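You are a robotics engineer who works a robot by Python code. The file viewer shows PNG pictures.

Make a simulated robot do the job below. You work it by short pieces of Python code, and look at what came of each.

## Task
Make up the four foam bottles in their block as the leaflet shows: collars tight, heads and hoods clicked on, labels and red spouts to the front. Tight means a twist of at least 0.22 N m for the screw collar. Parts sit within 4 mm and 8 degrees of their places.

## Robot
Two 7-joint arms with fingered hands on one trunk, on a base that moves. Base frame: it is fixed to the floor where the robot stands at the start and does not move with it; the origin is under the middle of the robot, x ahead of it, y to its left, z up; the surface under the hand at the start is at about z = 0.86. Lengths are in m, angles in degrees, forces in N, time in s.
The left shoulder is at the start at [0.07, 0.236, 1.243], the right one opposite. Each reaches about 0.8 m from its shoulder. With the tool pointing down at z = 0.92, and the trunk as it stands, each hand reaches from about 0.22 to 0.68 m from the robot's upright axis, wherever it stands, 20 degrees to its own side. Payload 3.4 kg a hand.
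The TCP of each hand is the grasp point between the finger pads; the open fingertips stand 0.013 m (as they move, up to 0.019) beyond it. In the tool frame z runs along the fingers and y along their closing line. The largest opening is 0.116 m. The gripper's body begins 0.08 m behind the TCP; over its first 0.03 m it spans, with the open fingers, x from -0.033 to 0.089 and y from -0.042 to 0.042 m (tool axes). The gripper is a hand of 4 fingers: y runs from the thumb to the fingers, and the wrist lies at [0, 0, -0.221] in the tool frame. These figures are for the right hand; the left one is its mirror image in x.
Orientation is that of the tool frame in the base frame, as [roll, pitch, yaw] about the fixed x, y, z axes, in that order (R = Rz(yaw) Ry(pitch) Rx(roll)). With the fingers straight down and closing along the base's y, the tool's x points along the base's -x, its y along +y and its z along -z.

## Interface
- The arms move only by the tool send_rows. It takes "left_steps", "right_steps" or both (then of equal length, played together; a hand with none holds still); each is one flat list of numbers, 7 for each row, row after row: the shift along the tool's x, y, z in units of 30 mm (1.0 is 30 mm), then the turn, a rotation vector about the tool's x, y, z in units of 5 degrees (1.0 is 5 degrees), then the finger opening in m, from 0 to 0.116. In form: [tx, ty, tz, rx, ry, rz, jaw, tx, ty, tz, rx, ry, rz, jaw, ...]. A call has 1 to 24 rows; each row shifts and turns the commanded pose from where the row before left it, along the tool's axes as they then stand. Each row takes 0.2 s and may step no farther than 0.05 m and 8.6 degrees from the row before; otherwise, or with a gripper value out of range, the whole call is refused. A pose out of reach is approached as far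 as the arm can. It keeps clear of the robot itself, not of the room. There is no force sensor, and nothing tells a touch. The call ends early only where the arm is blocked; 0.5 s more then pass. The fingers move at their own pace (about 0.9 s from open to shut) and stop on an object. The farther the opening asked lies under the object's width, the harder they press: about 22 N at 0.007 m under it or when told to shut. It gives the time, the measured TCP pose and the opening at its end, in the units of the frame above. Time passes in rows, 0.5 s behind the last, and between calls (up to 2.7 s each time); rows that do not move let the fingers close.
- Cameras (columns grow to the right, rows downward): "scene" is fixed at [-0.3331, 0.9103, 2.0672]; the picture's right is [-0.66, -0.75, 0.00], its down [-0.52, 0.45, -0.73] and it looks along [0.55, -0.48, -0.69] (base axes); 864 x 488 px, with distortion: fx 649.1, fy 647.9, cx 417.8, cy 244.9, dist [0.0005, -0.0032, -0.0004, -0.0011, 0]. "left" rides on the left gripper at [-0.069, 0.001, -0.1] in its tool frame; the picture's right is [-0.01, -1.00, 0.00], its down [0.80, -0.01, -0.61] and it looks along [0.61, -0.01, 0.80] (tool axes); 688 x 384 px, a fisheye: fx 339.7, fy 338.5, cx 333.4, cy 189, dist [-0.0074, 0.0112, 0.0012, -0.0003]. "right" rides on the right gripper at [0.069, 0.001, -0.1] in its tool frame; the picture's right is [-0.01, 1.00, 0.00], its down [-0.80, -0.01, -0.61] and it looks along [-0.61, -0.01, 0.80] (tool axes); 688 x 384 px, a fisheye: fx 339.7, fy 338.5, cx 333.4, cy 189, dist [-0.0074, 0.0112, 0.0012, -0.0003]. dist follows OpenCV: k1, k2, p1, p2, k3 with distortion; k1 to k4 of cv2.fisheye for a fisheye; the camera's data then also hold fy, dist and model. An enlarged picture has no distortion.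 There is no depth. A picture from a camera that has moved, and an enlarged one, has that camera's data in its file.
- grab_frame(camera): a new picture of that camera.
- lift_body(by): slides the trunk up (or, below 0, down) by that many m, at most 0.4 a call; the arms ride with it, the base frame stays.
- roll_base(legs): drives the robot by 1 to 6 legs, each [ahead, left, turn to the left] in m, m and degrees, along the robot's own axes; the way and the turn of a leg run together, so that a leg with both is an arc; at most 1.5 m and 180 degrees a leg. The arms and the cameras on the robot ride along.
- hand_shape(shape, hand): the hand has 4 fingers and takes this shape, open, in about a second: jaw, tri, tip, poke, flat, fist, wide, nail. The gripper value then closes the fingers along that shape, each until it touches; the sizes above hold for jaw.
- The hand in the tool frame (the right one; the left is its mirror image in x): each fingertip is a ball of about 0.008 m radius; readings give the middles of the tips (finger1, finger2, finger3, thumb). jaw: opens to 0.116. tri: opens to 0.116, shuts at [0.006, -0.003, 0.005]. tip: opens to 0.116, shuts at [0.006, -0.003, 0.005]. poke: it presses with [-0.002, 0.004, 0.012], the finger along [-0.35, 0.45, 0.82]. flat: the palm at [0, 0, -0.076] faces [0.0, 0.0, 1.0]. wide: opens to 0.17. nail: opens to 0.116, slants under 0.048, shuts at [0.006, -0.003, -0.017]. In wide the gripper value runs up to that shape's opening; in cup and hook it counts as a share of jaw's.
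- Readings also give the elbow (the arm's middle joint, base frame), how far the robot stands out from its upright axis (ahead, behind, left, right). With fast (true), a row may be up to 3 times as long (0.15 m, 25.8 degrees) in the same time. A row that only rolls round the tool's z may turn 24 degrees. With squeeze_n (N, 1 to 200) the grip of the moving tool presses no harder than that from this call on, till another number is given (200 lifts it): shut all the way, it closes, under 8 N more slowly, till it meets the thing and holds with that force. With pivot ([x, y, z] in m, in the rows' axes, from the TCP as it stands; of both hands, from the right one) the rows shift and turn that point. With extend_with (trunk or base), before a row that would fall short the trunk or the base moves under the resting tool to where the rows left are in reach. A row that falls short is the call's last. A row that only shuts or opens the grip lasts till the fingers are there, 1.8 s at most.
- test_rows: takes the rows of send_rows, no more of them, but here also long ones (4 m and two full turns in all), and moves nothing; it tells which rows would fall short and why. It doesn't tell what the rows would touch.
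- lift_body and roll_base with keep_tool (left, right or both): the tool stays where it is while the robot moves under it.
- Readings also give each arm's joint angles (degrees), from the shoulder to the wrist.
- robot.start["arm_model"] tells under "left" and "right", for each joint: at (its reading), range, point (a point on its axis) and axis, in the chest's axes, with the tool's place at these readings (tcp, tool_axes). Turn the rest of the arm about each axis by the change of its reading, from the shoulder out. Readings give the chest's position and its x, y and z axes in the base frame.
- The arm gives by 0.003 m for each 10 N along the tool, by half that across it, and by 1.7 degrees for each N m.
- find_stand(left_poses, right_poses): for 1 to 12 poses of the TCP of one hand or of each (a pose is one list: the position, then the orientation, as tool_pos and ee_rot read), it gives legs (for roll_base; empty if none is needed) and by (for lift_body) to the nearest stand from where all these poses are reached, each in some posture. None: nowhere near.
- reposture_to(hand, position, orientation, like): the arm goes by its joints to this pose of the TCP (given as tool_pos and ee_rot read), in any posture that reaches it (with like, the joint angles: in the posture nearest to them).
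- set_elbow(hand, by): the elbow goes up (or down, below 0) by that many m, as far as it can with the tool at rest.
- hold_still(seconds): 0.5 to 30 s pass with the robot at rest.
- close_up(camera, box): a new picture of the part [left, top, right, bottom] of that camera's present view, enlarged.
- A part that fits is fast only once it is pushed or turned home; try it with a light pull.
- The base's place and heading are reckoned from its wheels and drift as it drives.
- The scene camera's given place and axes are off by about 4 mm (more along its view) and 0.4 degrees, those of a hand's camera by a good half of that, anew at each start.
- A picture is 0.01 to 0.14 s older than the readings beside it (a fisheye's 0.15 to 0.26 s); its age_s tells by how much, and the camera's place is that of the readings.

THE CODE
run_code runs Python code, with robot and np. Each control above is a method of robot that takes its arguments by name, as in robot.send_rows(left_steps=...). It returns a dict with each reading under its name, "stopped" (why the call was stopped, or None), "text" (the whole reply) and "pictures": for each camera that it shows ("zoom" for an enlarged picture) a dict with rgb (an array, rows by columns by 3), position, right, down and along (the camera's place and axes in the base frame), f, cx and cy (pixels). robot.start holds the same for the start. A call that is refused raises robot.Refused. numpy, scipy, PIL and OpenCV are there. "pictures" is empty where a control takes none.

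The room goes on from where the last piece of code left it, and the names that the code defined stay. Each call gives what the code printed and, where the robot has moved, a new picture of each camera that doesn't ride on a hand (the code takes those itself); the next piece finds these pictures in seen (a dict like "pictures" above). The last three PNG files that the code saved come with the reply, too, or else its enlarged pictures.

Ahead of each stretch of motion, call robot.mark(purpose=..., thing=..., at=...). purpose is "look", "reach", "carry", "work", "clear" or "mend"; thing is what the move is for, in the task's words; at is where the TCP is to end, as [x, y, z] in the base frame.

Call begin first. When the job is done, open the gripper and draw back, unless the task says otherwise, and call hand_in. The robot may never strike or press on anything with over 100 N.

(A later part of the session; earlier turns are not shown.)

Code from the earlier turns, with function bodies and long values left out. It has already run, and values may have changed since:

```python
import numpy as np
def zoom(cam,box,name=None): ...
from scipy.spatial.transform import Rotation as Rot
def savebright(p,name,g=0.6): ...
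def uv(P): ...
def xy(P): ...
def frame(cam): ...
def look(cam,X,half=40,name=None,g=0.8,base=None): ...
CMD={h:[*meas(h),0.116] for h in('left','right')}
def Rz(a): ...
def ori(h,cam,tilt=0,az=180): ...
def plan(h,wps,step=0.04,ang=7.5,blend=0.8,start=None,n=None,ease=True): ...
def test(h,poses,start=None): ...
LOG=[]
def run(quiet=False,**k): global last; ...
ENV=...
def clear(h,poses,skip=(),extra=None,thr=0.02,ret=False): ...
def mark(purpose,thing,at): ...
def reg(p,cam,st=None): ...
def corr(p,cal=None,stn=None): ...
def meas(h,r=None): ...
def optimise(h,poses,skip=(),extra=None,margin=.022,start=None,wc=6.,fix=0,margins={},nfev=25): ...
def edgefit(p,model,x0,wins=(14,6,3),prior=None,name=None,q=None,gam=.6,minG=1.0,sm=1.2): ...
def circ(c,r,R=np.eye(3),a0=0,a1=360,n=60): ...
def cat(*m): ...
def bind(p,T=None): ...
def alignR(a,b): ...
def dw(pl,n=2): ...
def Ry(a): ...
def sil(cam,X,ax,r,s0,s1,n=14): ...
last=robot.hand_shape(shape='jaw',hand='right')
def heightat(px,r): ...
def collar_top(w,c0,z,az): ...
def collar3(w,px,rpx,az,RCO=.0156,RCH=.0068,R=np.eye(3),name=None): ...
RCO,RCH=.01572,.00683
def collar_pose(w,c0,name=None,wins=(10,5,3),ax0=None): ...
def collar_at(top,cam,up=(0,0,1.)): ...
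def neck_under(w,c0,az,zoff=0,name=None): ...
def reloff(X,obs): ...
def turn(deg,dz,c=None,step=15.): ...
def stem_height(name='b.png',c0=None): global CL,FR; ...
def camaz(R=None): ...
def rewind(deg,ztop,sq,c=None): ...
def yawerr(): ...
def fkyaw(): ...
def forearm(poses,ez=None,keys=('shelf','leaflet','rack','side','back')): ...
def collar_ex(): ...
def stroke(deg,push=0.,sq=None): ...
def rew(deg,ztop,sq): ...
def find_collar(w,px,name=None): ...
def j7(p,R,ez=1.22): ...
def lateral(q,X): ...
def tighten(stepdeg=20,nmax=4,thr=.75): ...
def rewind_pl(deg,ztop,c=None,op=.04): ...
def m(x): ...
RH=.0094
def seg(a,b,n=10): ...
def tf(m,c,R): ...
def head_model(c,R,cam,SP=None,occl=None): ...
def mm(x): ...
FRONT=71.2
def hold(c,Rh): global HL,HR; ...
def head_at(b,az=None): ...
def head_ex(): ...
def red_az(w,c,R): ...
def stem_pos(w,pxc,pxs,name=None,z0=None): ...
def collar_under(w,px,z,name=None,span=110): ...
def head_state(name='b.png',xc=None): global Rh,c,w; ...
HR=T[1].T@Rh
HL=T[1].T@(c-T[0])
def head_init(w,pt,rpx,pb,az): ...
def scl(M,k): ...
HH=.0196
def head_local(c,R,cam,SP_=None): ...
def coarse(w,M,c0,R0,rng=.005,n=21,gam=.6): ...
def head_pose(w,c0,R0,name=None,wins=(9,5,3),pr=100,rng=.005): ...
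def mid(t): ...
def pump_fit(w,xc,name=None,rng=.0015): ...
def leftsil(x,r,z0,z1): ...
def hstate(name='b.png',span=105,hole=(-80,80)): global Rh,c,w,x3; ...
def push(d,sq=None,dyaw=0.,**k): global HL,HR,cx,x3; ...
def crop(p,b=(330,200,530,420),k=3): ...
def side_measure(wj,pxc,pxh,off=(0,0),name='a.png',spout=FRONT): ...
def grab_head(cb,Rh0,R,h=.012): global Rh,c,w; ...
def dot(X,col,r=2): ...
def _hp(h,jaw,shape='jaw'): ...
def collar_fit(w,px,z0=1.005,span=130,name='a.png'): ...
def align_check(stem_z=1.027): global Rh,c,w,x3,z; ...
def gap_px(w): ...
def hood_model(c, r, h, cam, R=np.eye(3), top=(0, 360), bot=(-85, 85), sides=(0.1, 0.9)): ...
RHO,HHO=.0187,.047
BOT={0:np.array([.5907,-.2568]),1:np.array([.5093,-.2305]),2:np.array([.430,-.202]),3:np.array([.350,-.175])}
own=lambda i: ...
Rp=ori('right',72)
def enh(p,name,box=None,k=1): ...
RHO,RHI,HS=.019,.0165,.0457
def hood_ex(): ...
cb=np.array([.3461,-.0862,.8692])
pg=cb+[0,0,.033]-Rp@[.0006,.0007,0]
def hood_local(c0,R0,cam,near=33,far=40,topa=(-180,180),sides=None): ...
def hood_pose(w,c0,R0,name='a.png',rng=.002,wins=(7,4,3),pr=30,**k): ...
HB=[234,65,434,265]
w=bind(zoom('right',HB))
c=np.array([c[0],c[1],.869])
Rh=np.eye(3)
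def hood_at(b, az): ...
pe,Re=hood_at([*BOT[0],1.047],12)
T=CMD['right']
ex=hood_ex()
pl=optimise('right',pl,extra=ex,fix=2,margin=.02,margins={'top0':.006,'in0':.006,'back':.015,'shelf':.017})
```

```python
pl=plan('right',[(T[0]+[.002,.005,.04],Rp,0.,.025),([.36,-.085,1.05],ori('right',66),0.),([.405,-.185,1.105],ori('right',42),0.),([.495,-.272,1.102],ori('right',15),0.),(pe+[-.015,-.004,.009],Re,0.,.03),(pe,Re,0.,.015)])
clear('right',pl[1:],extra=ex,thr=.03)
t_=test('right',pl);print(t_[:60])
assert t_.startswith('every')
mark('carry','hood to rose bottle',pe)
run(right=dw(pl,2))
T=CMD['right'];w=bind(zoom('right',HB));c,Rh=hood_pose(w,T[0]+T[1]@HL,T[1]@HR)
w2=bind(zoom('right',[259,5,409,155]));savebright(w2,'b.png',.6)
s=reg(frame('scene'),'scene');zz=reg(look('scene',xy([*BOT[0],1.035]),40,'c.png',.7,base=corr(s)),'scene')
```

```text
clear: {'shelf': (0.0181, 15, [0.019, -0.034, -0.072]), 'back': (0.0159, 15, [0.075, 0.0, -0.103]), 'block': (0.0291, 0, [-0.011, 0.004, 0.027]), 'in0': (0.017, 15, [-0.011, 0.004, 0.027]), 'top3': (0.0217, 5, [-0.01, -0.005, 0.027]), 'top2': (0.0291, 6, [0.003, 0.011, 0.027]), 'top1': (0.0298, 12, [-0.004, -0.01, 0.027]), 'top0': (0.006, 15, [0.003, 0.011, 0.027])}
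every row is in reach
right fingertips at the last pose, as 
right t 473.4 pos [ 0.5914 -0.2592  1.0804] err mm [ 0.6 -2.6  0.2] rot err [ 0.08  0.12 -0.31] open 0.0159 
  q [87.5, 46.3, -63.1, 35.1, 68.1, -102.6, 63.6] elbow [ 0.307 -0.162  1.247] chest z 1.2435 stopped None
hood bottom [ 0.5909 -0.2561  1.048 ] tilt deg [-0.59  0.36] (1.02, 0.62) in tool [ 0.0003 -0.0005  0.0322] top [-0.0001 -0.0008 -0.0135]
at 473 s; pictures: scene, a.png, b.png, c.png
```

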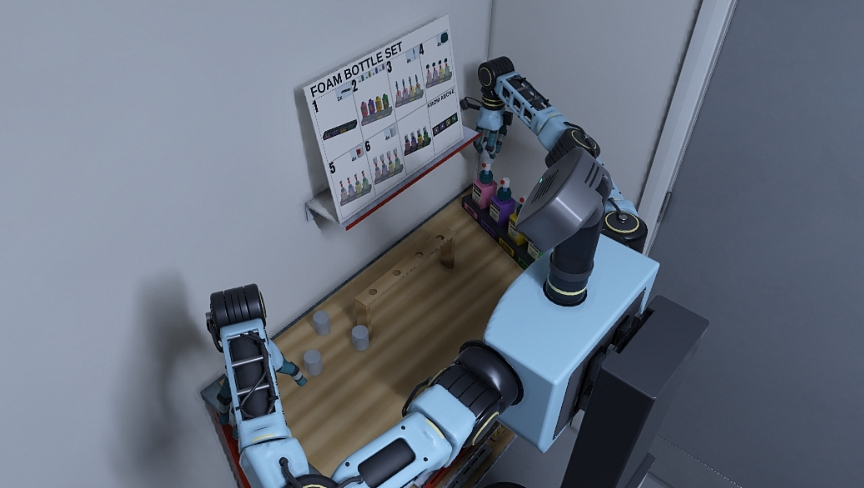

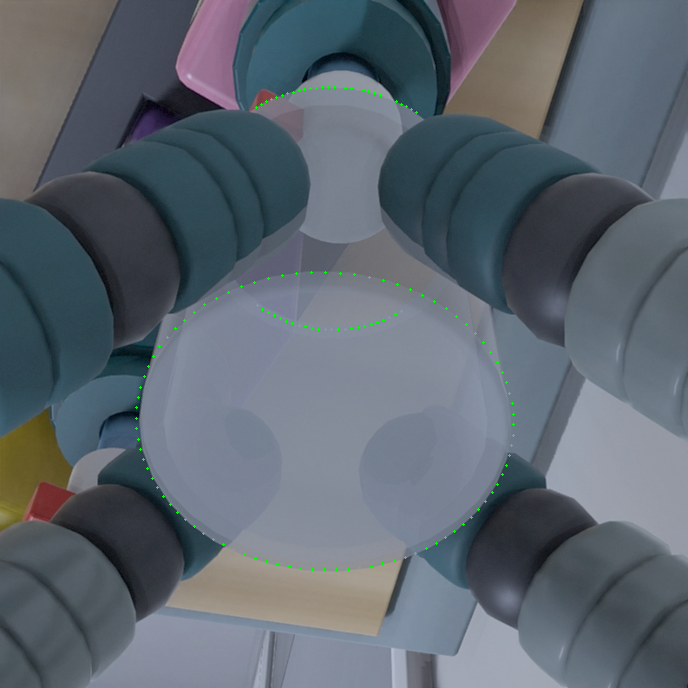

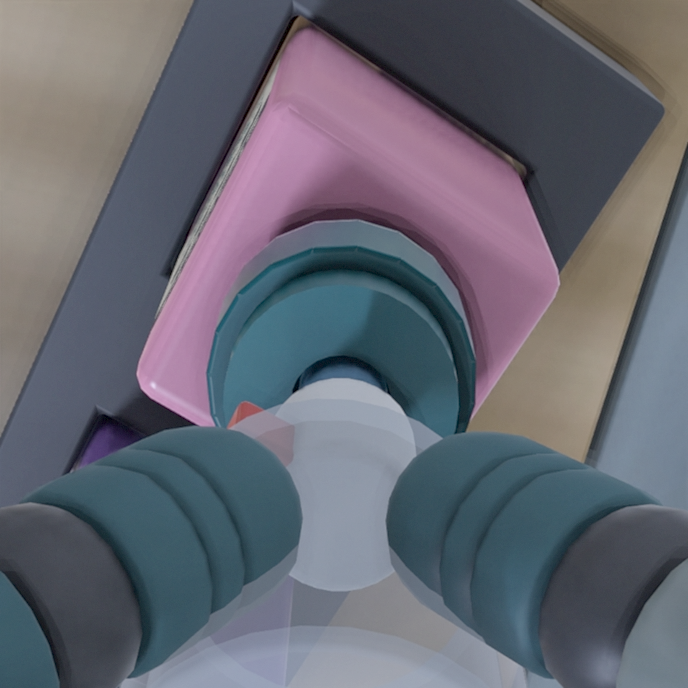

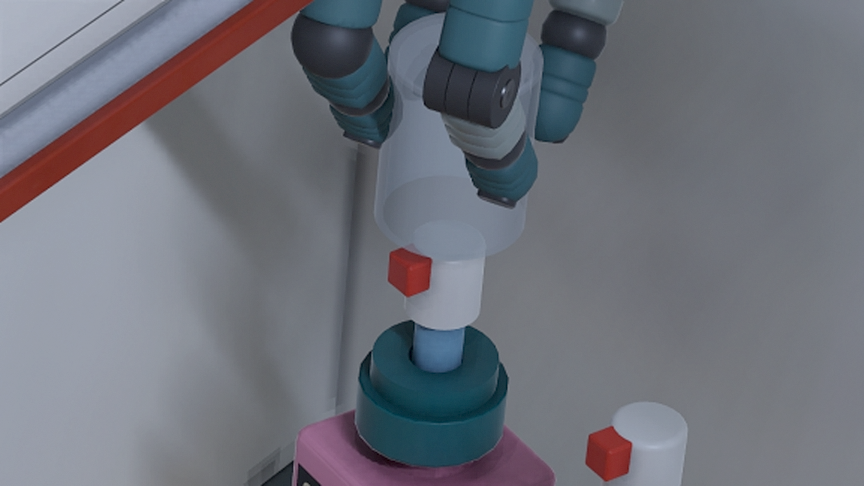

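```python
print(last['right_fingertips']);print(last['text'])
for L in LOG[-6:]: print(L[1]['t'],L[1]['right_opening'],L[1]['right_fingertips'])
def coll_fit(w,x0,span=105,hole=(-50,50),name='b.png',zp=None,a0=0):
    cam=uv(corr(w)['position']);az=np.degrees(np.arctan2(*(cam-x0)[1::-1]))
    P=[circ([0,0,0],RCO,a0=az+a0,a1=az+span,n=40),circ([0,0,0],RCO,a0=az-span,a1=az-a0,n=40)]
    if hole: P.append(circ([0,0,0],RCH,a0=az+hole[0],a1=az+hole[1],n=30))
    M=cat(*P);c0=coarse(w,M,x0,np.eye(3),.002,17,gam=.5)
    x,ql=edgefit(w,lambda x:tf(M,np.array(x),np.eye(3)),c0,wins=(4,3),gam=.5,name=name,prior=(lambda x:np.array([(x[2]-zp)*3e3])) if zp else None);print('collar',x,ql);return x
x3=coll_fit(w2,np.array([*BOT[0],1.005]),span=95,a0=35)
x3=coll_fit(w2,x3,span=95,a0=35,zp=1.0048)
```

```text
[[0.0187, 0.0124, 0.0046], [-0.0178, 0.0101, 0.0028], [-0.0195, -0.0147, 0.0042], [0.0195, -0.0111, 0.0032]]
t: 473.4
left_tool_pos: [0.3033, 0.6918, 1.1421]
left_ee_rot: [180.0, -0.1, -172.5]
left_opening: 0.1157
left_shape: jaw
left_fingertips: [[-0.0184, 0.0658, 0.0055], [0.0197, 0.0661, 0.0051], [0.0187, -0.0656, 0.005], [-0.0189, -0.0659, 0.0055]]
left_joint angles: [9.9, 96.7, 9.4, 117.9, 105.3, -103.7, 119.7]
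left_elbow: [0.0165, 0.7767, 1.2835]
right_tool_pos: [0.6223, -0.1745, 1.0804]
right_ee_rot: [-179.9, 0.1, 19.8]
right_opening: 0.0159
right_shape: jaw
right_fingertips: [[0.0187, 0.0124, 0.0046], [-0.0178, 0.0101, 0.0028], [-0.0195, -0.0147, 0.0042], [0.0195, -0.0111, 0.0032]]
right_joint angles: [87.5, 46.3, -63.1, 35.1, 68.1, -102.6, 63.6]
right_elbow: [0.3261, -0.1173, 1.2474]
right joints allow a turn about the tool's z of: [110.0, -230.0]
trunk travel left (down, up): [-0.75, 0.19]
robot x, y, heading: [-0.0049, 0.2634, 7.3]
stands out: [0.659, 0.263, 0.574, 0.573]
chest position: [-0.0021, 0.2616, 1.2435]
chest axes: [[0.9912, 0.1321, -0.0024], [-0.1321, 0.9912, 0.0], [0.0024, 0.0003, 1.0]]
460.3 0.0107 [[0.0191, 0.0134, 0.0056], [-0.0184, 0.0046, 0.0029], [-0.0197, -0.0052, 0.0029], [0.0192, -0.0158, 0.0037]]
461.8 0.036 [[0.0189, 0.0259, 0.0054], [-0.0184, 0.0254, 0.0035], [-0.019, -0.0241, 0.0042], [0.0191, -0.0262, 0.004]]
465.9 0.05 [[0.0187, 0.0327, 0.0036], [-0.0184, 0.0326, 0.0044], [-0.0191, -0.0328, 0.0035], [0.0188, -0.0325, 0.0044]]
467.5 0.0466 [[0.0193, 0.0309, 0.0038], [-0.0191, 0.0309, 0.0037], [-0.0195, -0.0306, 0.004], [0.0192, -0.0314, 0.0032]]
469.4 0.0163 [[0.0188, 0.0134, 0.0045], [-0.0185, 0.0116, 0.0037], [-0.0188, -0.0151, 0.0039], [0.0193, -0.0131, 0.0031]]
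473.4 0.0159 [[0.0187, 0.0124, 0.0046], [-0.0178, 0.0101, 0.0028], [-0.0195, -0.0147, 0.0042], [0.0195, -0.0111, 0.0032]]
collar [ 0.5932 -0.2582  1.0066] (1.67, 0.35)
collar [ 0.5934 -0.2566  1.0052] (0.24, 0.85)
at 473 s; pictures: b.png
```

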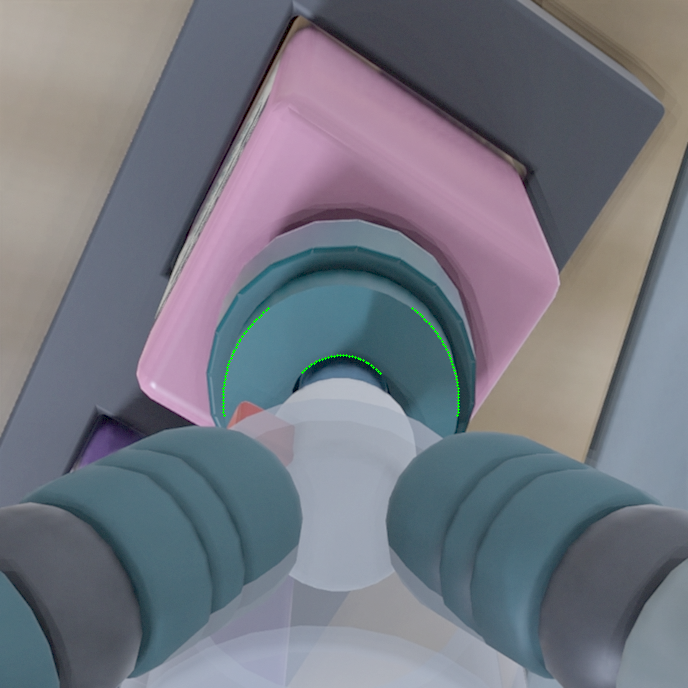

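```python
def scene_rel(zz,bxy,zh,name='c.png',bot=(-100,100),sides=(.05,.35),cspan=135,coll=True,hole=True):
    q=corr(zz);cam=uv(q['position']);c0=np.array([*bxy,1.005]);az=np.degrees(np.arctan2(*(cam-c0)[1::-1]))
    Mc=cat(circ([0,0,0],RCO,a0=az-cspan,a1=az+cspan,n=90),*([circ([0,0,0],RCH,a0=az-80,a1=az+80,n=30)] if hole else []))
    c1=coarse(zz,Mc,c0,np.eye(3),.005,41,gam=.5)
    xc,ql=edgefit(zz,lambda x:tf(Mc,np.array([x[0],x[1],1.005]),np.eye(3)),c1[:2],wins=(6,4,3),gam=.5,name='b.png',minG=.3)
    h0=np.array([*xc,zh]);Mh=cat(circ([0,0,0],RHO,a0=az+bot[0],a1=az+bot[1],n=50),sil(cam-h0,np.zeros(3),np.array([0,0,1.]),RHO,sides[0]*HHO,sides[1]*HHO,n=14))
    h1=coarse(zz,Mh,h0,np.eye(3),.004,33)
    xh,q2=edgefit(zz,lambda x:tf(Mh,np.array([x[0],x[1],zh]),np.eye(3)),h1[:2],wins=(6,4,3),name=name,minG=.3)
    l=lateral(q,h0);d=xh-xc;print('scene collar',xc,ql,'hood',xh,q2,'lateral',l.round(2),'hood-collar %.2f mm'%(d@l*1e3),'along view %.2f'%(d@[l[1],-l[0]]*1e3));return xc,xh,l
xc,xh,l=scene_rel(zz,BOT[0]-[.002,.001],1.0475)
print('hand cam: hood-collar',(c-x3)[:2]*1e3,(c-x3)[:2]@l*1e3)
```

```text
scene collar [ 0.5867 -0.2563] (0.44, 0.86) hood [ 0.5869 -0.2576] (0.54, 0.71) lateral [0.84 0.55] hood-collar -0.48 mm along view 1.13
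hand cam: hood-collar [-2.4605  0.5772] -1.740059667999683
at 473 s; pictures: b.png, c.png
```

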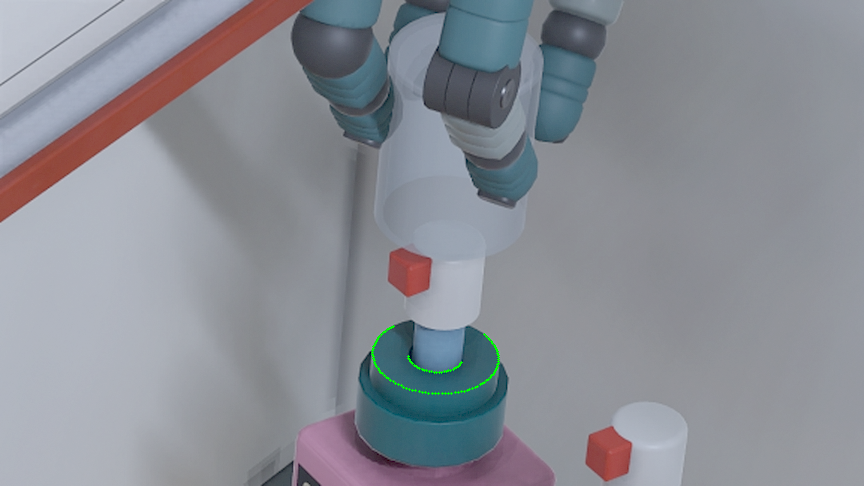

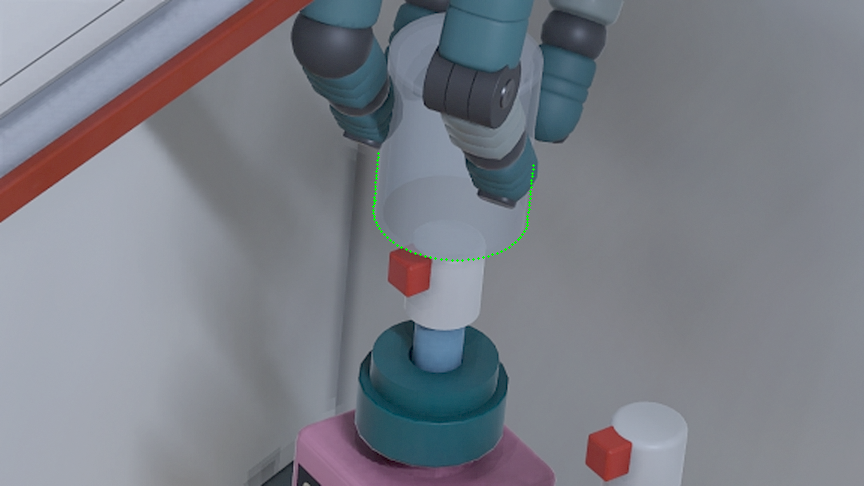

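```python
T=CMD['right'];p=T[0].copy();sp=np.array([np.cos(np.radians(FRONT)),np.sin(np.radians(FRONT)),0])
d=np.array([.0016,-.0007,0])
pl=plan('right',[(p+d+.001*sp+[0,0,-.005],None,0.,.005),(p+d+.001*sp+[0,0,-.022],None,0.,.006),(p+d+[0,0,-.037],None,0.,.006)],blend=.3)
run(right=dw(pl,2))
def hood_look(bxy,zh,scene=True,span=95,a0=35,hole=(-50,50)):
    global w,w2,c,Rh,x3,zz,s
    T=CMD['right'];w=bind(zoom('right',HB));c,Rh=hood_pose(w,T[0]+T[1]@HL,T[1]@HR,name='d.png')
    w2=bind(zoom('right',[274,50,394,170]));savebright(w2,'a.png',.6);print(last['right_fingertips'])
    if scene: s=reg(frame('scene'),'scene');zz=reg(look('scene',xy([*bxy,1.015]),32,'c.png',.7,base=corr(s)),'scene')
hood_look(BOT[0],1.01)
```

```text
right t 476.1 pos [ 0.5937 -0.2589  1.0438] err mm [ 1.4 -1.6  0.6] rot err [ 0.04 -0.2  -0.21] open 0.0156 
  q [82.3, 47.0, -61.9, 36.7, 68.8, -98.5, 64.4] elbow [ 0.303 -0.162  1.23 ] chest z 1.2435 stopped None
hood bottom [ 0.5924 -0.2569  1.0109] tilt deg [-0.37  0.29] (0.7, 0.68) in tool [ 0.0001 -0.0004  0.0323] top [-0.0002 -0.0006 -0.0134]
[[0.0187, 0.0124, 0.0046], [-0.0198, 0.0105, 0.0022], [-0.0195, -0.0147, 0.0042], [0.0195, -0.0111, 0.0032]]
at 476 s; pictures: scene, d.png, a.png, c.png
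```

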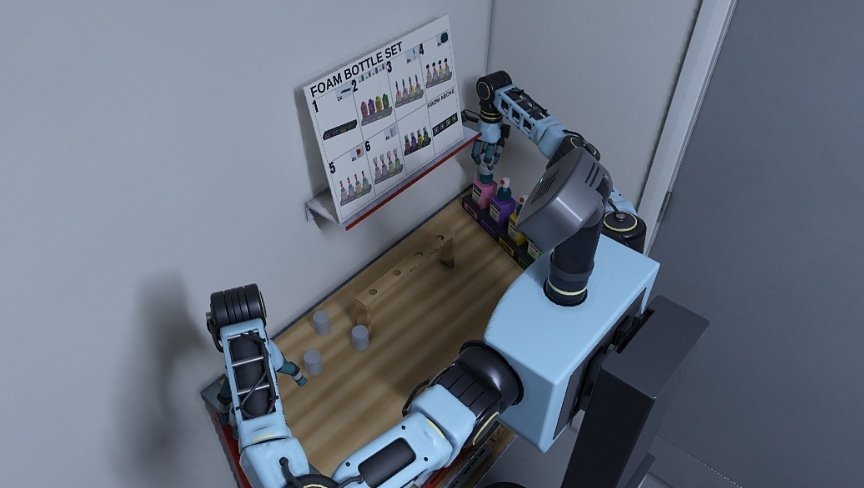

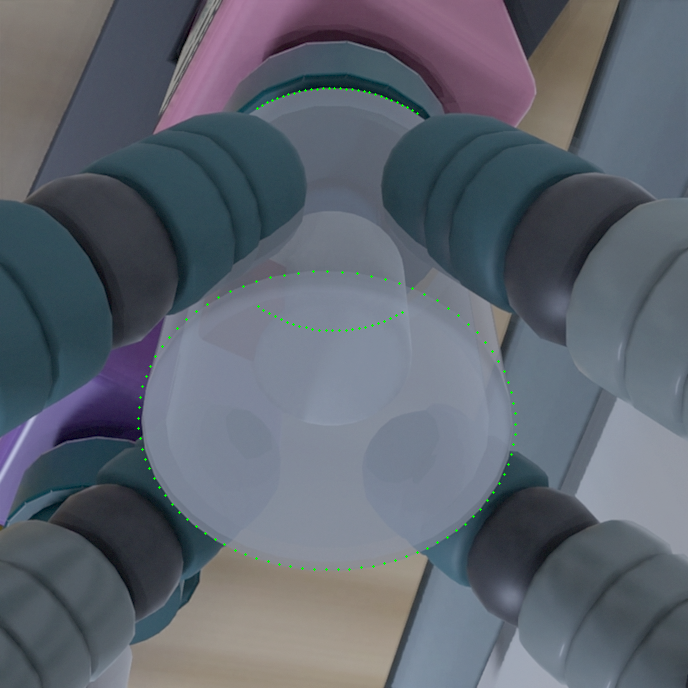

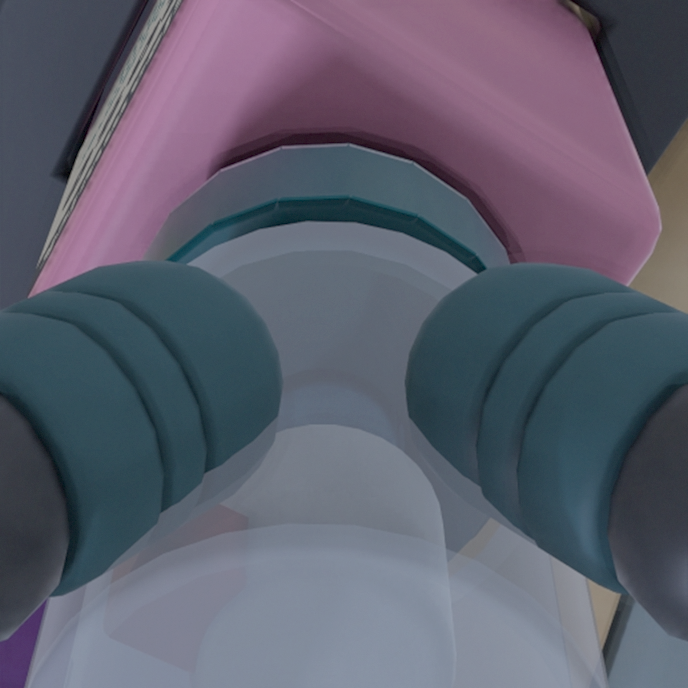

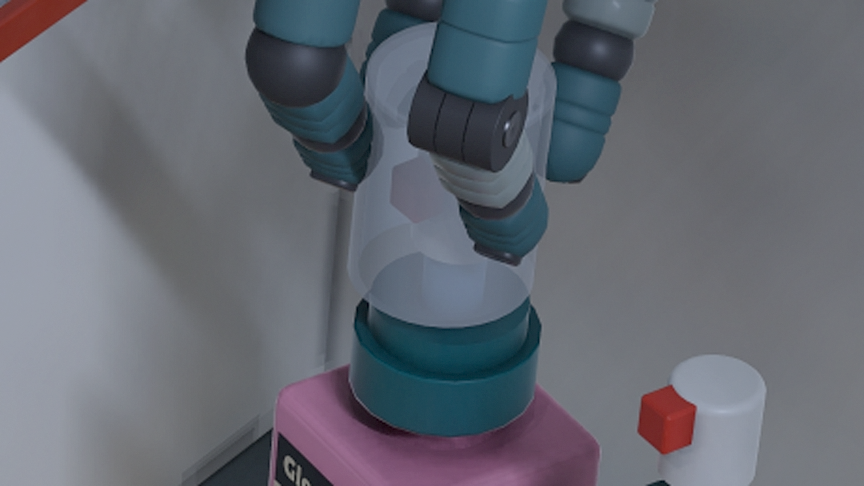

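```python
q=corr(zz);cam=uv(q['position']);c0=np.array([*xc,1.005]);az=np.degrees(np.arctan2(*(cam-c0)[1::-1]));Z=np.array([0,0,1.])
def ring_model(cxy,r,zt,zb,cam,spanT=110,spanB=85,sides=True):
    az=np.degrees(np.arctan2(*(cam[:2]-cxy)[::-1]));P=[circ([*cxy,zt],r,a0=az-spanT,a1=az+spanT,n=70),circ([*cxy,zb],r,a0=az-spanB,a1=az+spanB,n=60)]
    if sides: P.append(sil(cam,np.array([*cxy,zb]),Z,r,.002,zt-zb-.002,n=8))
    return cat(*P)
l=lateral(q,c0)
xr,ql=edgefit(zz,lambda x:ring_model(xc+x[0]*l,x[1],x[2],x[3],cam),[0,.0185,.997,.982],wins=(10,5,3),gam=.5,name='b.png',minG=.3);print(xr,ql)
def hood_scene(zz,cxy,zh,name='c.png',bot=(-100,60)):
    q=corr(zz);cam=uv(q['position']);h0=np.array([*cxy,zh]);az=np.degrees(np.arctan2(*(cam-h0)[1::-1]));l=lateral(q,h0)
    Mh=cat(circ([0,0,0],RHO,a0=az+bot[0],a1=az+bot[1],n=60),sil(cam-h0,np.zeros(3),Z,RHO,.001,.012,n=14))
    h1=coarse(zz,Mh,h0,np.eye(3),.004,33)
    x,ql=edgefit(zz,lambda x:tf(Mh,np.array([*(cxy+x[0]*l),x[1]]),np.eye(3)),[(h1[:2]-cxy)@l,zh+(h1[:2]-cxy)@[l[1],-l[0]]*.85],wins=(8,4,3),name=name,minG=.3);print('hood lateral %.2f mm, z %.4f'%(x[0]*1e3,x[1]),ql);return x
hood_scene(zz,xc+xr[0]*l,1.011)
# head through the hood, in the hand camera
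camh=uv(corr(w)['position']);Mt=circ([0,0,0],RH,a0=12+60,a1=12+300,n=60)
h0=np.array([.5925,-.2568,1.038]);h1=coarse(w,Mt,h0,np.eye(3),.003,25)
xt,ql=edgefit(w,lambda x:tf(Mt,np.array([x[0],x[1],1.038]),np.eye(3)),h1[:2],wins=(5,3),name='a.png',minG=.2);print('head top',xt,ql,'hood-head',(c[:2]-xt)*1e3,(c[:2]-xt)@lateral(corr(w),c)*1e3,lateral(corr(w),c))
```

```text
[0.     0.0187 0.9978 0.9838] (0.61, 0.88)
hood lateral 1.97 mm, z 1.0112 (0.3, 0.85)
head top [ 0.5889 -0.2575] (0.7, 0.7) hood-head [3.4818 0.6354] 0.006573821328311005 [ 0.1813 -0.9834]
at 476 s; pictures: b.png, c.png, a.png
```

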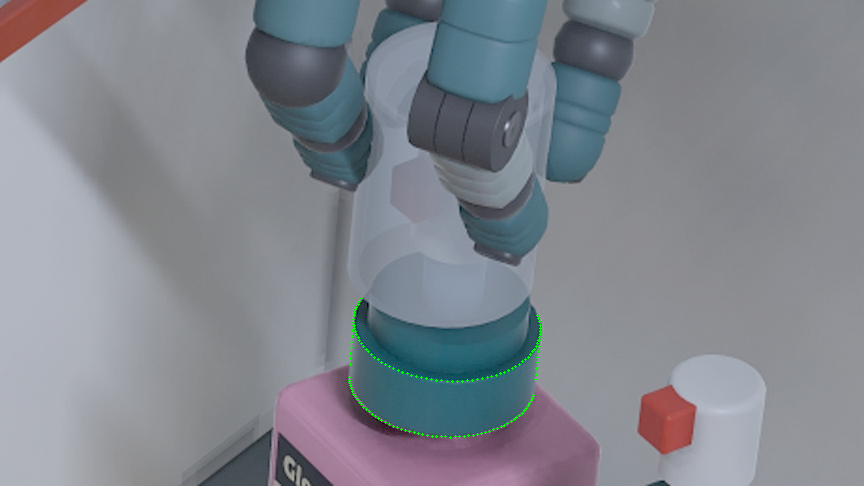

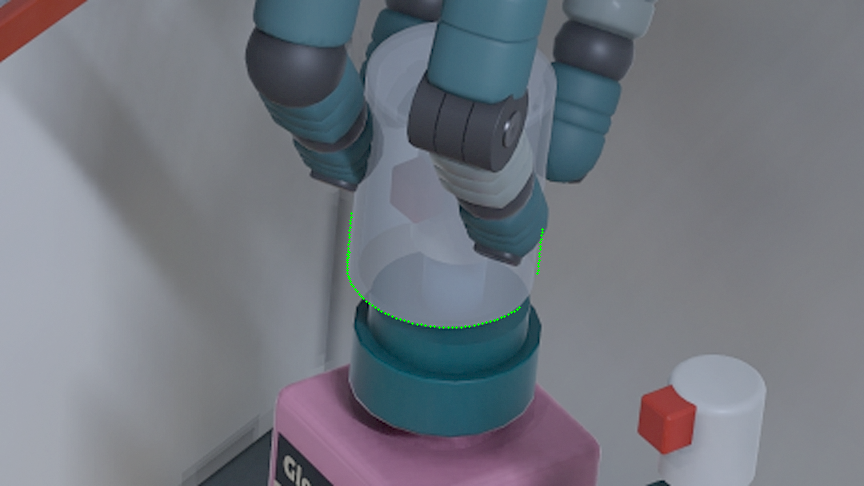

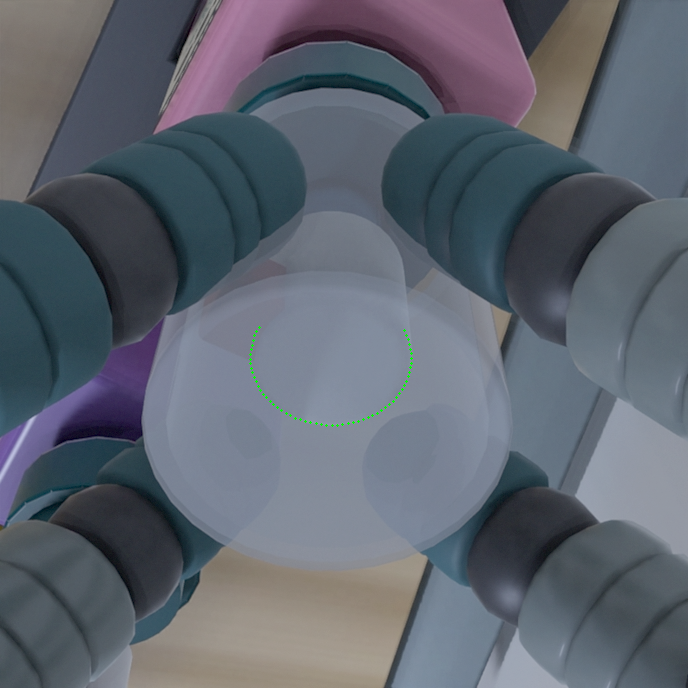

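```python
RR_,ZRT,ZRB=.0187,-.0072,-.0212
def stack_model(x0,cam,ringT=28,ringB=38,hole=35,head=True):
    az=np.degrees(np.arctan2(*(cam-x0)[1::-1]));P=[]
    if ringT: P.append(circ([0,0,ZRT],RR_-.0002,a0=az-ringT,a1=az+ringT,n=30))
    if ringB: P.append(circ([0,0,ZRB],RR_-.0002,a0=az-ringB,a1=az+ringB,n=30))
    if hole: P.append(circ([0,0,0],RCH,a0=az-hole,a1=az+hole,n=16))
    if head: P+=[circ([0,0,.0145],RH,a0=az-70,a1=az+25,n=24),circ([0,0,.0145+HH-.0008],RH-.0002,a0=az+85,a1=az+285,n=50)]
    return cat(*P)
def stack_fit(w,x0,name='b.png',**k):
    cam=uv(corr(w)['position']);M=stack_model(x0,cam,**k);c0=coarse(w,M,x0,np.eye(3),.003,25,gam=.5)
    x,ql=edgefit(w,lambda x:tf(M,np.array(x),np.eye(3)),c0,wins=(5,4,3),gam=.5,name=name,minG=.2);print('stack',x,ql,'hood-stack mm',((c-x)*1e3).round(2));return x
WB=bind(zoom('right',[234,45,434,245]))
x3=stack_fit(WB,np.array([.590,-.257,1.005]))
xs=edgefit(zz,lambda x:tf(cat(circ([0,0,0],x[2],a0=az-100,a1=az+95,n=70)),np.array([*(xc+x[0]*l),x[1]]),np.eye(3)),[.002,1.0112,.0185],wins=(6,4,3),name='c.png',minG=.2);print(xs)
```

```text
stack [ 0.5909 -0.257   1.0077] (0.8, 0.78) hood-stack mm [1.45 0.09 3.28]
(array([0.0022, 1.0109, 0.0187]), (0.36, 0.97))
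at 476 s; pictures: b.png, c.png
```

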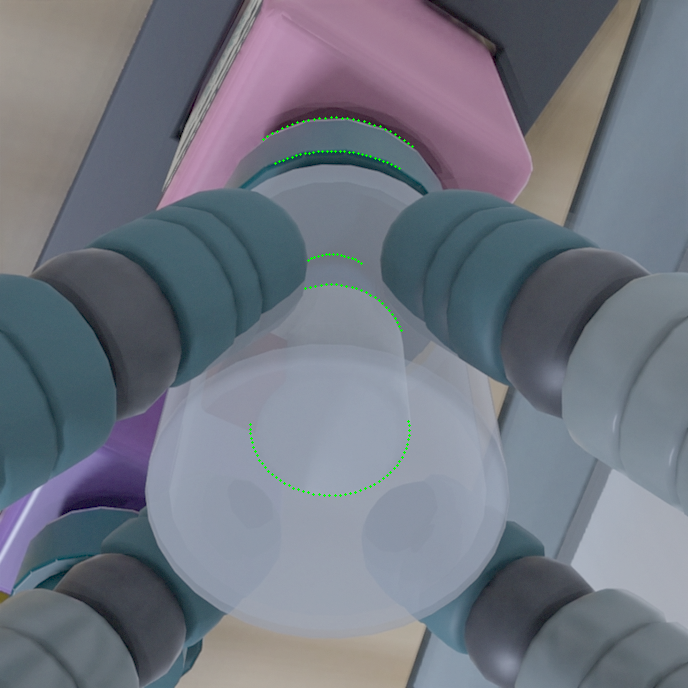

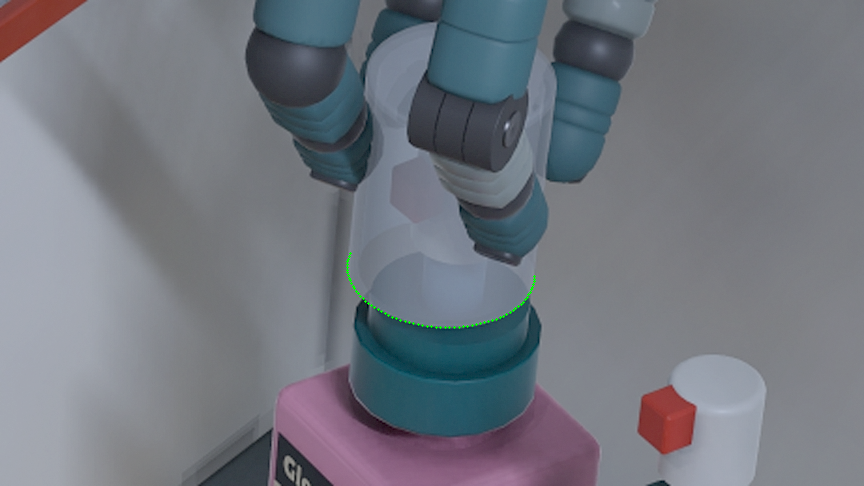

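```python
T=CMD['right'];p=T[0].copy();d=np.array([-.0022,-.0004,0])
run(right=dw([(p+d+[0,0,-.001],T[1],0.),(p+d+[0,0,-.0035],T[1],0.)],2))
def hood_check(bi,zh,bot=(-100,95),scene=True,**k):
    global w,WB,c,Rh,x3,zz,s,xr,xs
    T=CMD['right'];w=bind(zoom('right',HB));c,Rh=hood_pose(w,T[0]+T[1]@HL,T[1]@HR,name='d.png')
    WB=bind(zoom('right',[234,45,434,245]));x3=stack_fit(WB,np.array([x3[0],x3[1],1.006+CMD['right'][0][2]-meas('right')[0][2]]),name='a.png',**k)
    if scene:
        s=reg(frame('scene'),'scene');zz=reg(look('scene',xy([*BOT[bi],1.015]),32,None,.7,base=corr(s)),'scene')
        q=corr(zz);cam=uv(q['position']);c0=np.array([*XC[bi],1.005]);l=lateral(q,c0);az=np.degrees(np.arctan2(*(cam-c0)[1::-1]))
        xr,ql=edgefit(zz,lambda x:ring_model(XC[bi]+x[0]*l,RR_,1.005+ZRT+x[1],1.005+ZRB+x[1],cam,spanT=80),[0,0],wins=(12,5,3),gam=.5,name='b.png',minG=.3)
        Mh=circ([0,0,0],RR_,a0=az+bot[0],a1=az+bot[1],n=70)
        xs,q2=edgefit(zz,lambda x:tf(Mh,np.array([*(XC[bi]+x[0]*l),x[1]]),np.eye(3)),[xr[0],zh+xr[1]],wins=(8,4,3),name='c.png',minG=.2)
        print('scene: ring',(xr*1e3).round(2),ql,'hood-ring lateral %.2f, rim over ring %.2f mm'%((xs[0]-xr[0])*1e3,(xs[1]-1.005-ZRT-xr[1])*1e3),q2,'l',l.round(2))
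XC={0:xc.copy()}
hood_check(0,1.0075)
```

```text
right t 476.9 pos [ 0.5905 -0.2602  1.0403] err mm [ 0.3 -2.5  0.6] rot err [ 0.04 -0.2  -0.31] open 0.0156 
  q [81.4, 48.2, -61.6, 38.7, 69.3, -98.6, 65.2] elbow [ 0.3   -0.168  1.225] chest z 1.2435 stopped None
hood bottom [ 0.5902 -0.2573  1.0075] tilt deg [-0.36  0.34] (0.75, 0.69) in tool [ 0.0001 -0.0003  0.0322] top [-0.0002 -0.0007 -0.0135]
stack [ 0.5919 -0.2576  1.0054] (0.86, 0.75) hood-stack mm [-1.71  0.22  2.06]
scene: ring [ 0.11 -0.12] (0.45, 0.84) hood-ring lateral -0.65, rim over ring 10.29 mm (0.37, 0.99) l [0.84 0.55]
at 477 s; pictures: scene, a.png, b.png, c.png
```

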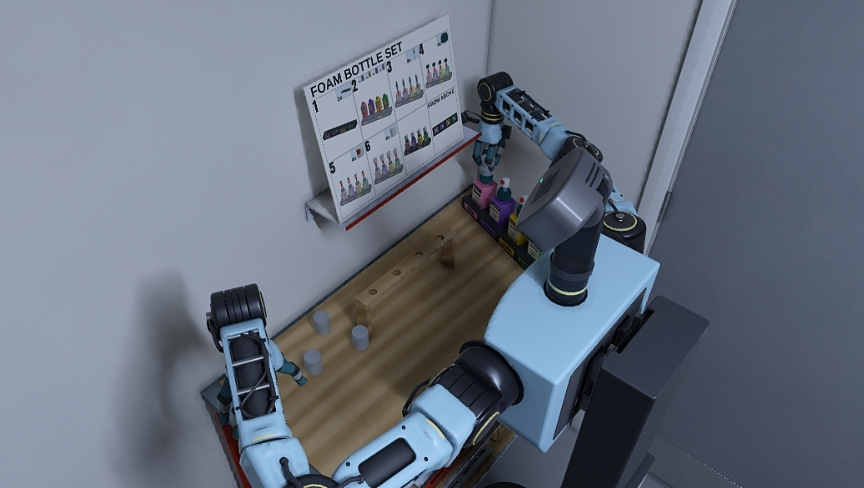

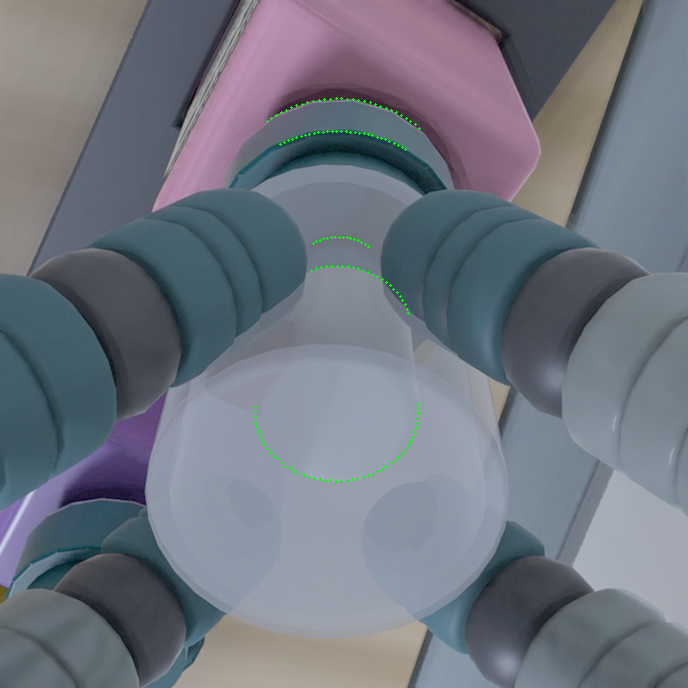

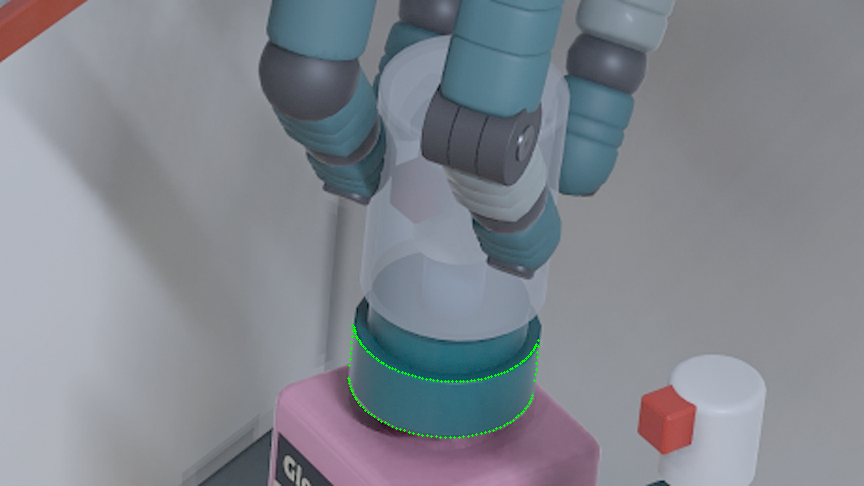

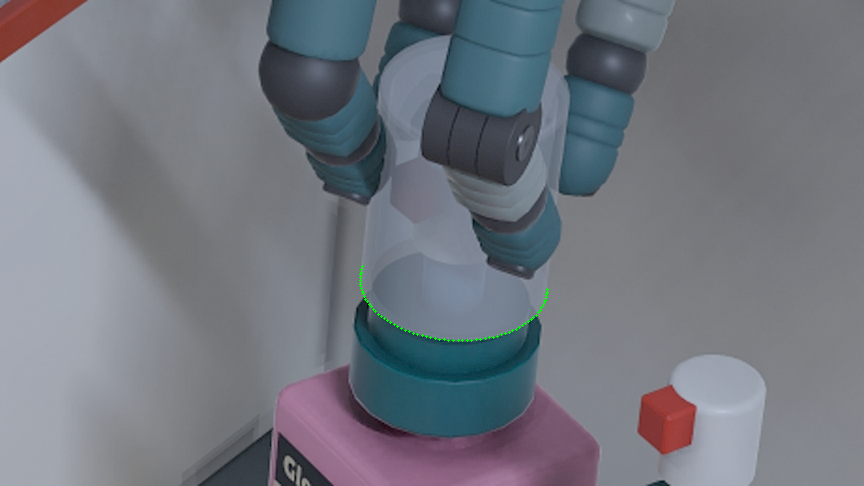

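```python
T=CMD['right'];p=T[0].copy();d=np.array([.0006,-.0003,0])
mark('work','hood on rose bottle',p+d+[0,0,-.010])
run(right=dw([(p+d+[0,0,-.001],T[1],0.),(p+d+[0,0,-.0035],T[1],0.),(p+d+[0,0,-.006],T[1],0.)],2))
hood_check(0,1.0015)
```

```text
right t 478.3 pos [ 0.5909 -0.2584  1.036 ] err mm [ 0.1 -0.4  2.3] rot err [ 0.04 -0.2  -0.21] open 0.0156 
  q [80.8, 47.8, -61.5, 38.0, 69.2, -97.8, 64.9] elbow [ 0.302 -0.165  1.227] chest z 1.2435 stopped None
hood bottom [ 0.5908 -0.2576  1.0015] tilt deg [-0.36  0.32] (0.73, 0.67) in tool [ 0.0001 -0.0003  0.0322] top [-0.0002 -0.0006 -0.0135]
stack [ 0.5924 -0.2577  1.006 ] (0.63, 0.76) hood-stack mm [-1.68  0.06 -4.57]
scene: ring [0.11 0.01] (0.47, 0.86) hood-ring lateral 0.11, rim over ring 4.04 mm (0.31, 0.89) l [0.84 0.55]
at 478 s; pictures: scene, a.png, b.png, c.png
```

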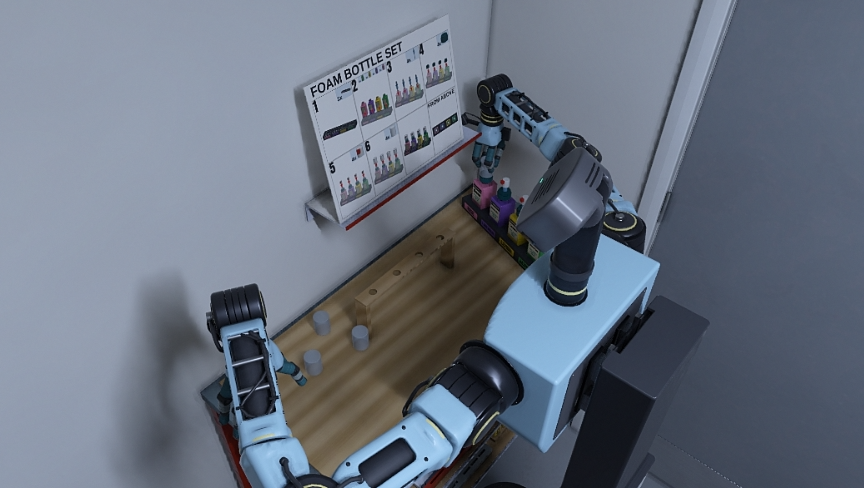

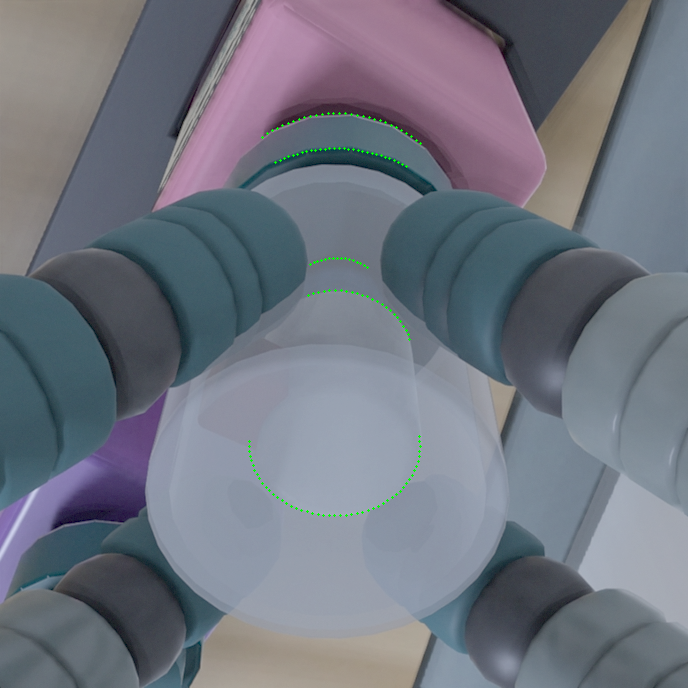

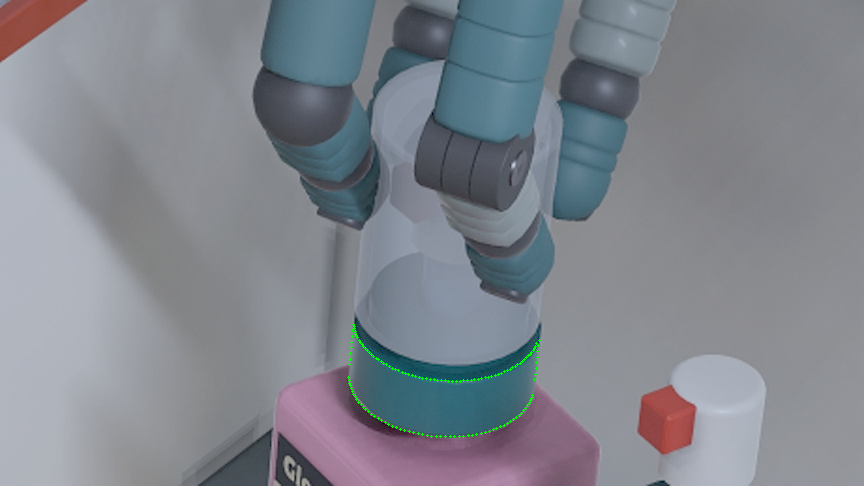

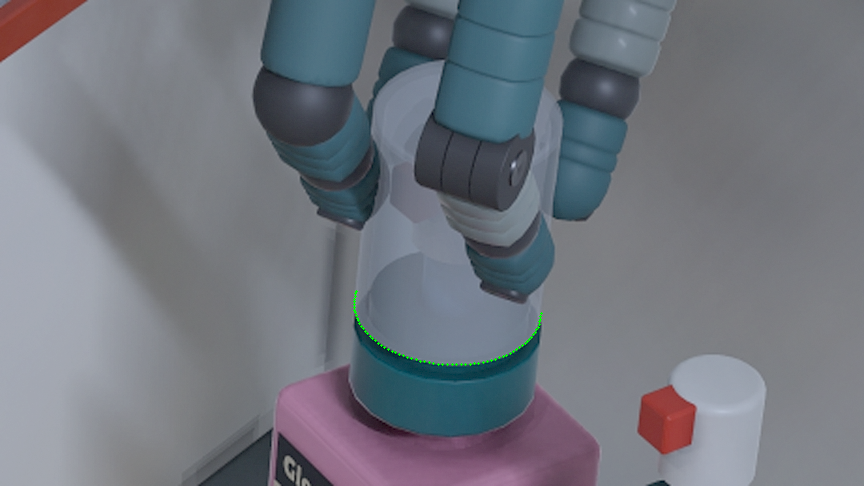

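```python
def hpush(d,**k):
    T=CMD['right'];n=int(np.ceil(abs(d)/.003));run(right=dw([(T[0]+[0,0,-d*(i+1)/n],T[1],0.) for i in range(n)],2),**k)
hpush(.008)
hood_check(0,.999)
```

```text
right t 479.3 pos [ 0.591  -0.258   1.0306] err mm [ 0.3 -0.   4.9] rot err [-0.04 -0.31 -0.31] open 0.016 
  q [80.1, 47.8, -61.3, 38.1, 69.1, -97.2, 65.0] elbow [ 0.3   -0.164  1.221] chest z 1.2436 stopped None
hood bottom [ 0.5905 -0.2577  0.9939] tilt deg [0.18 0.34] (0.62, 0.72) in tool [-0.0002 -0.0003  0.0318] top [ 0.     -0.0006 -0.0139]
stack [ 0.5915 -0.2575  1.0019] (0.72, 0.83) hood-stack mm [-1.   -0.16 -8.07]
scene: ring [-0.13 -0.15] (0.74, 0.67) hood-ring lateral -0.16, rim over ring 0.11 mm (0.19, 0.87) l [0.84 0.55]
at 479 s; pictures: scene, a.png, b.png, c.png
```

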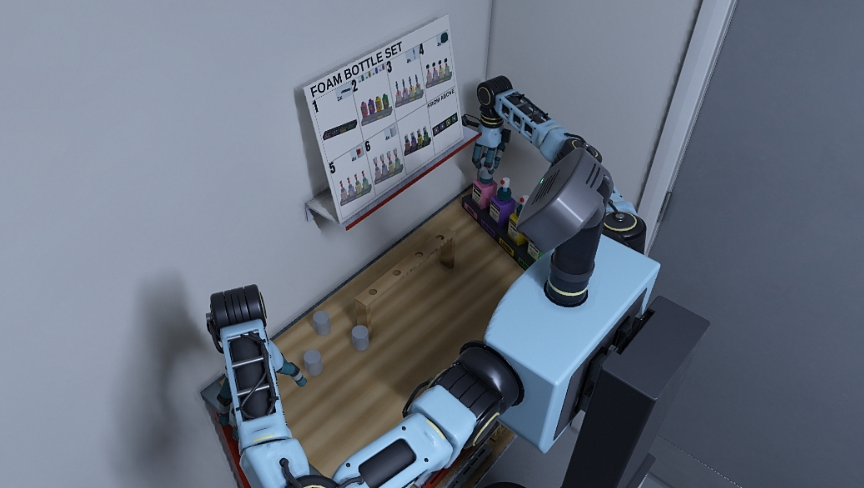

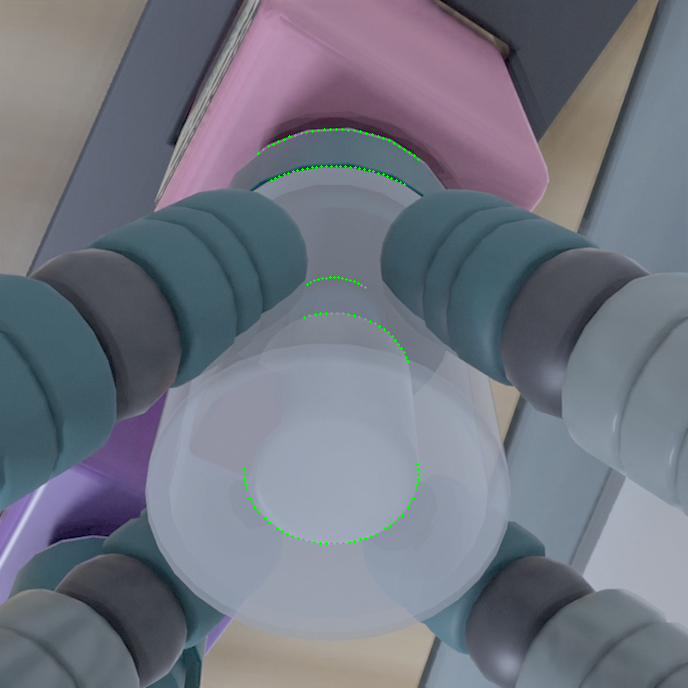

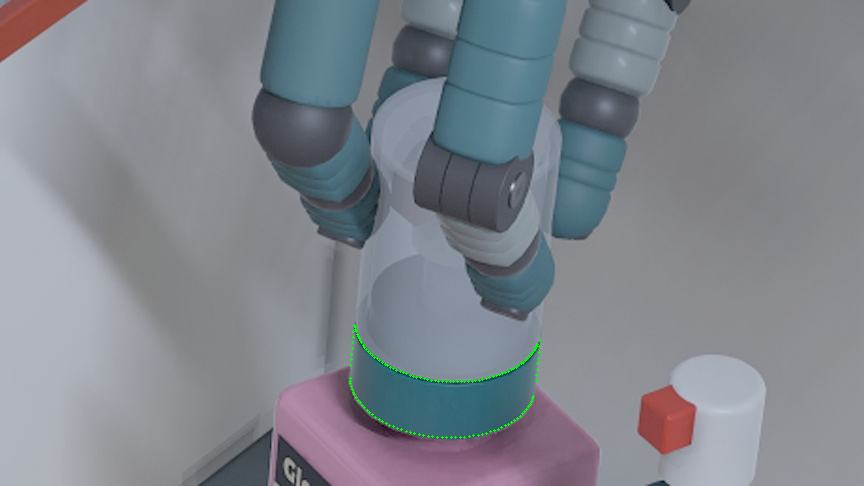

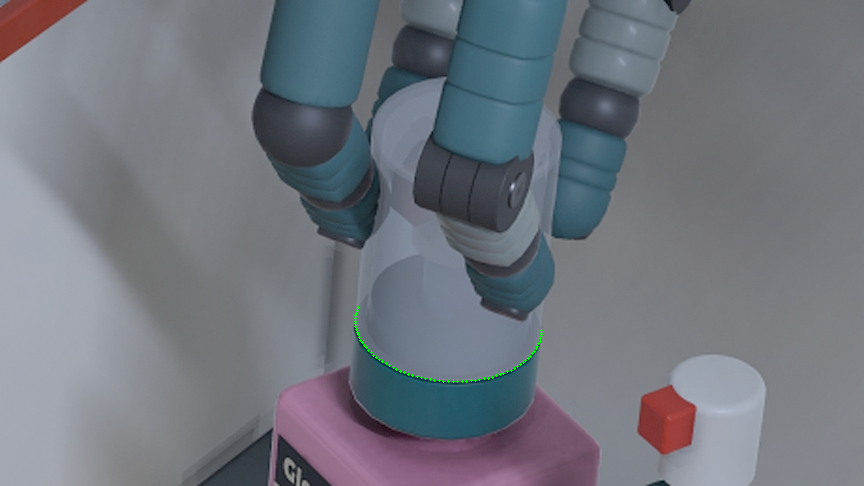

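```python
hpush(-.009)
hood_check(0,.998)
```

```text
right t 480.5 pos [ 0.5915 -0.259   1.0344] err mm [ 0.7 -1.  -0.3] rot err [ 0.04 -0.2  -0.21] open 0.0161 
  q [80.8, 47.6, -61.2, 37.8, 68.9, -97.9, 64.9] elbow [ 0.301 -0.16   1.227] chest z 1.2426 stopped None
hood bottom [ 0.5905 -0.2575  1.0026] tilt deg [ 0.4  -0.06] (0.64, 0.64) in tool [-0.0002 -0.0005  0.0321] top [ 0.0001 -0.0004 -0.0136]
stack [ 0.5915 -0.2576  1.0105] (0.64, 0.76) hood-stack mm [-0.99  0.08 -7.9 ]
scene: ring [0.67 4.52] (0.6, 0.7) hood-ring lateral -0.06, rim over ring 0.11 mm (0.14, 0.89) l [0.84 0.55]
at 480 s; pictures: scene, a.png, b.png, c.png
```

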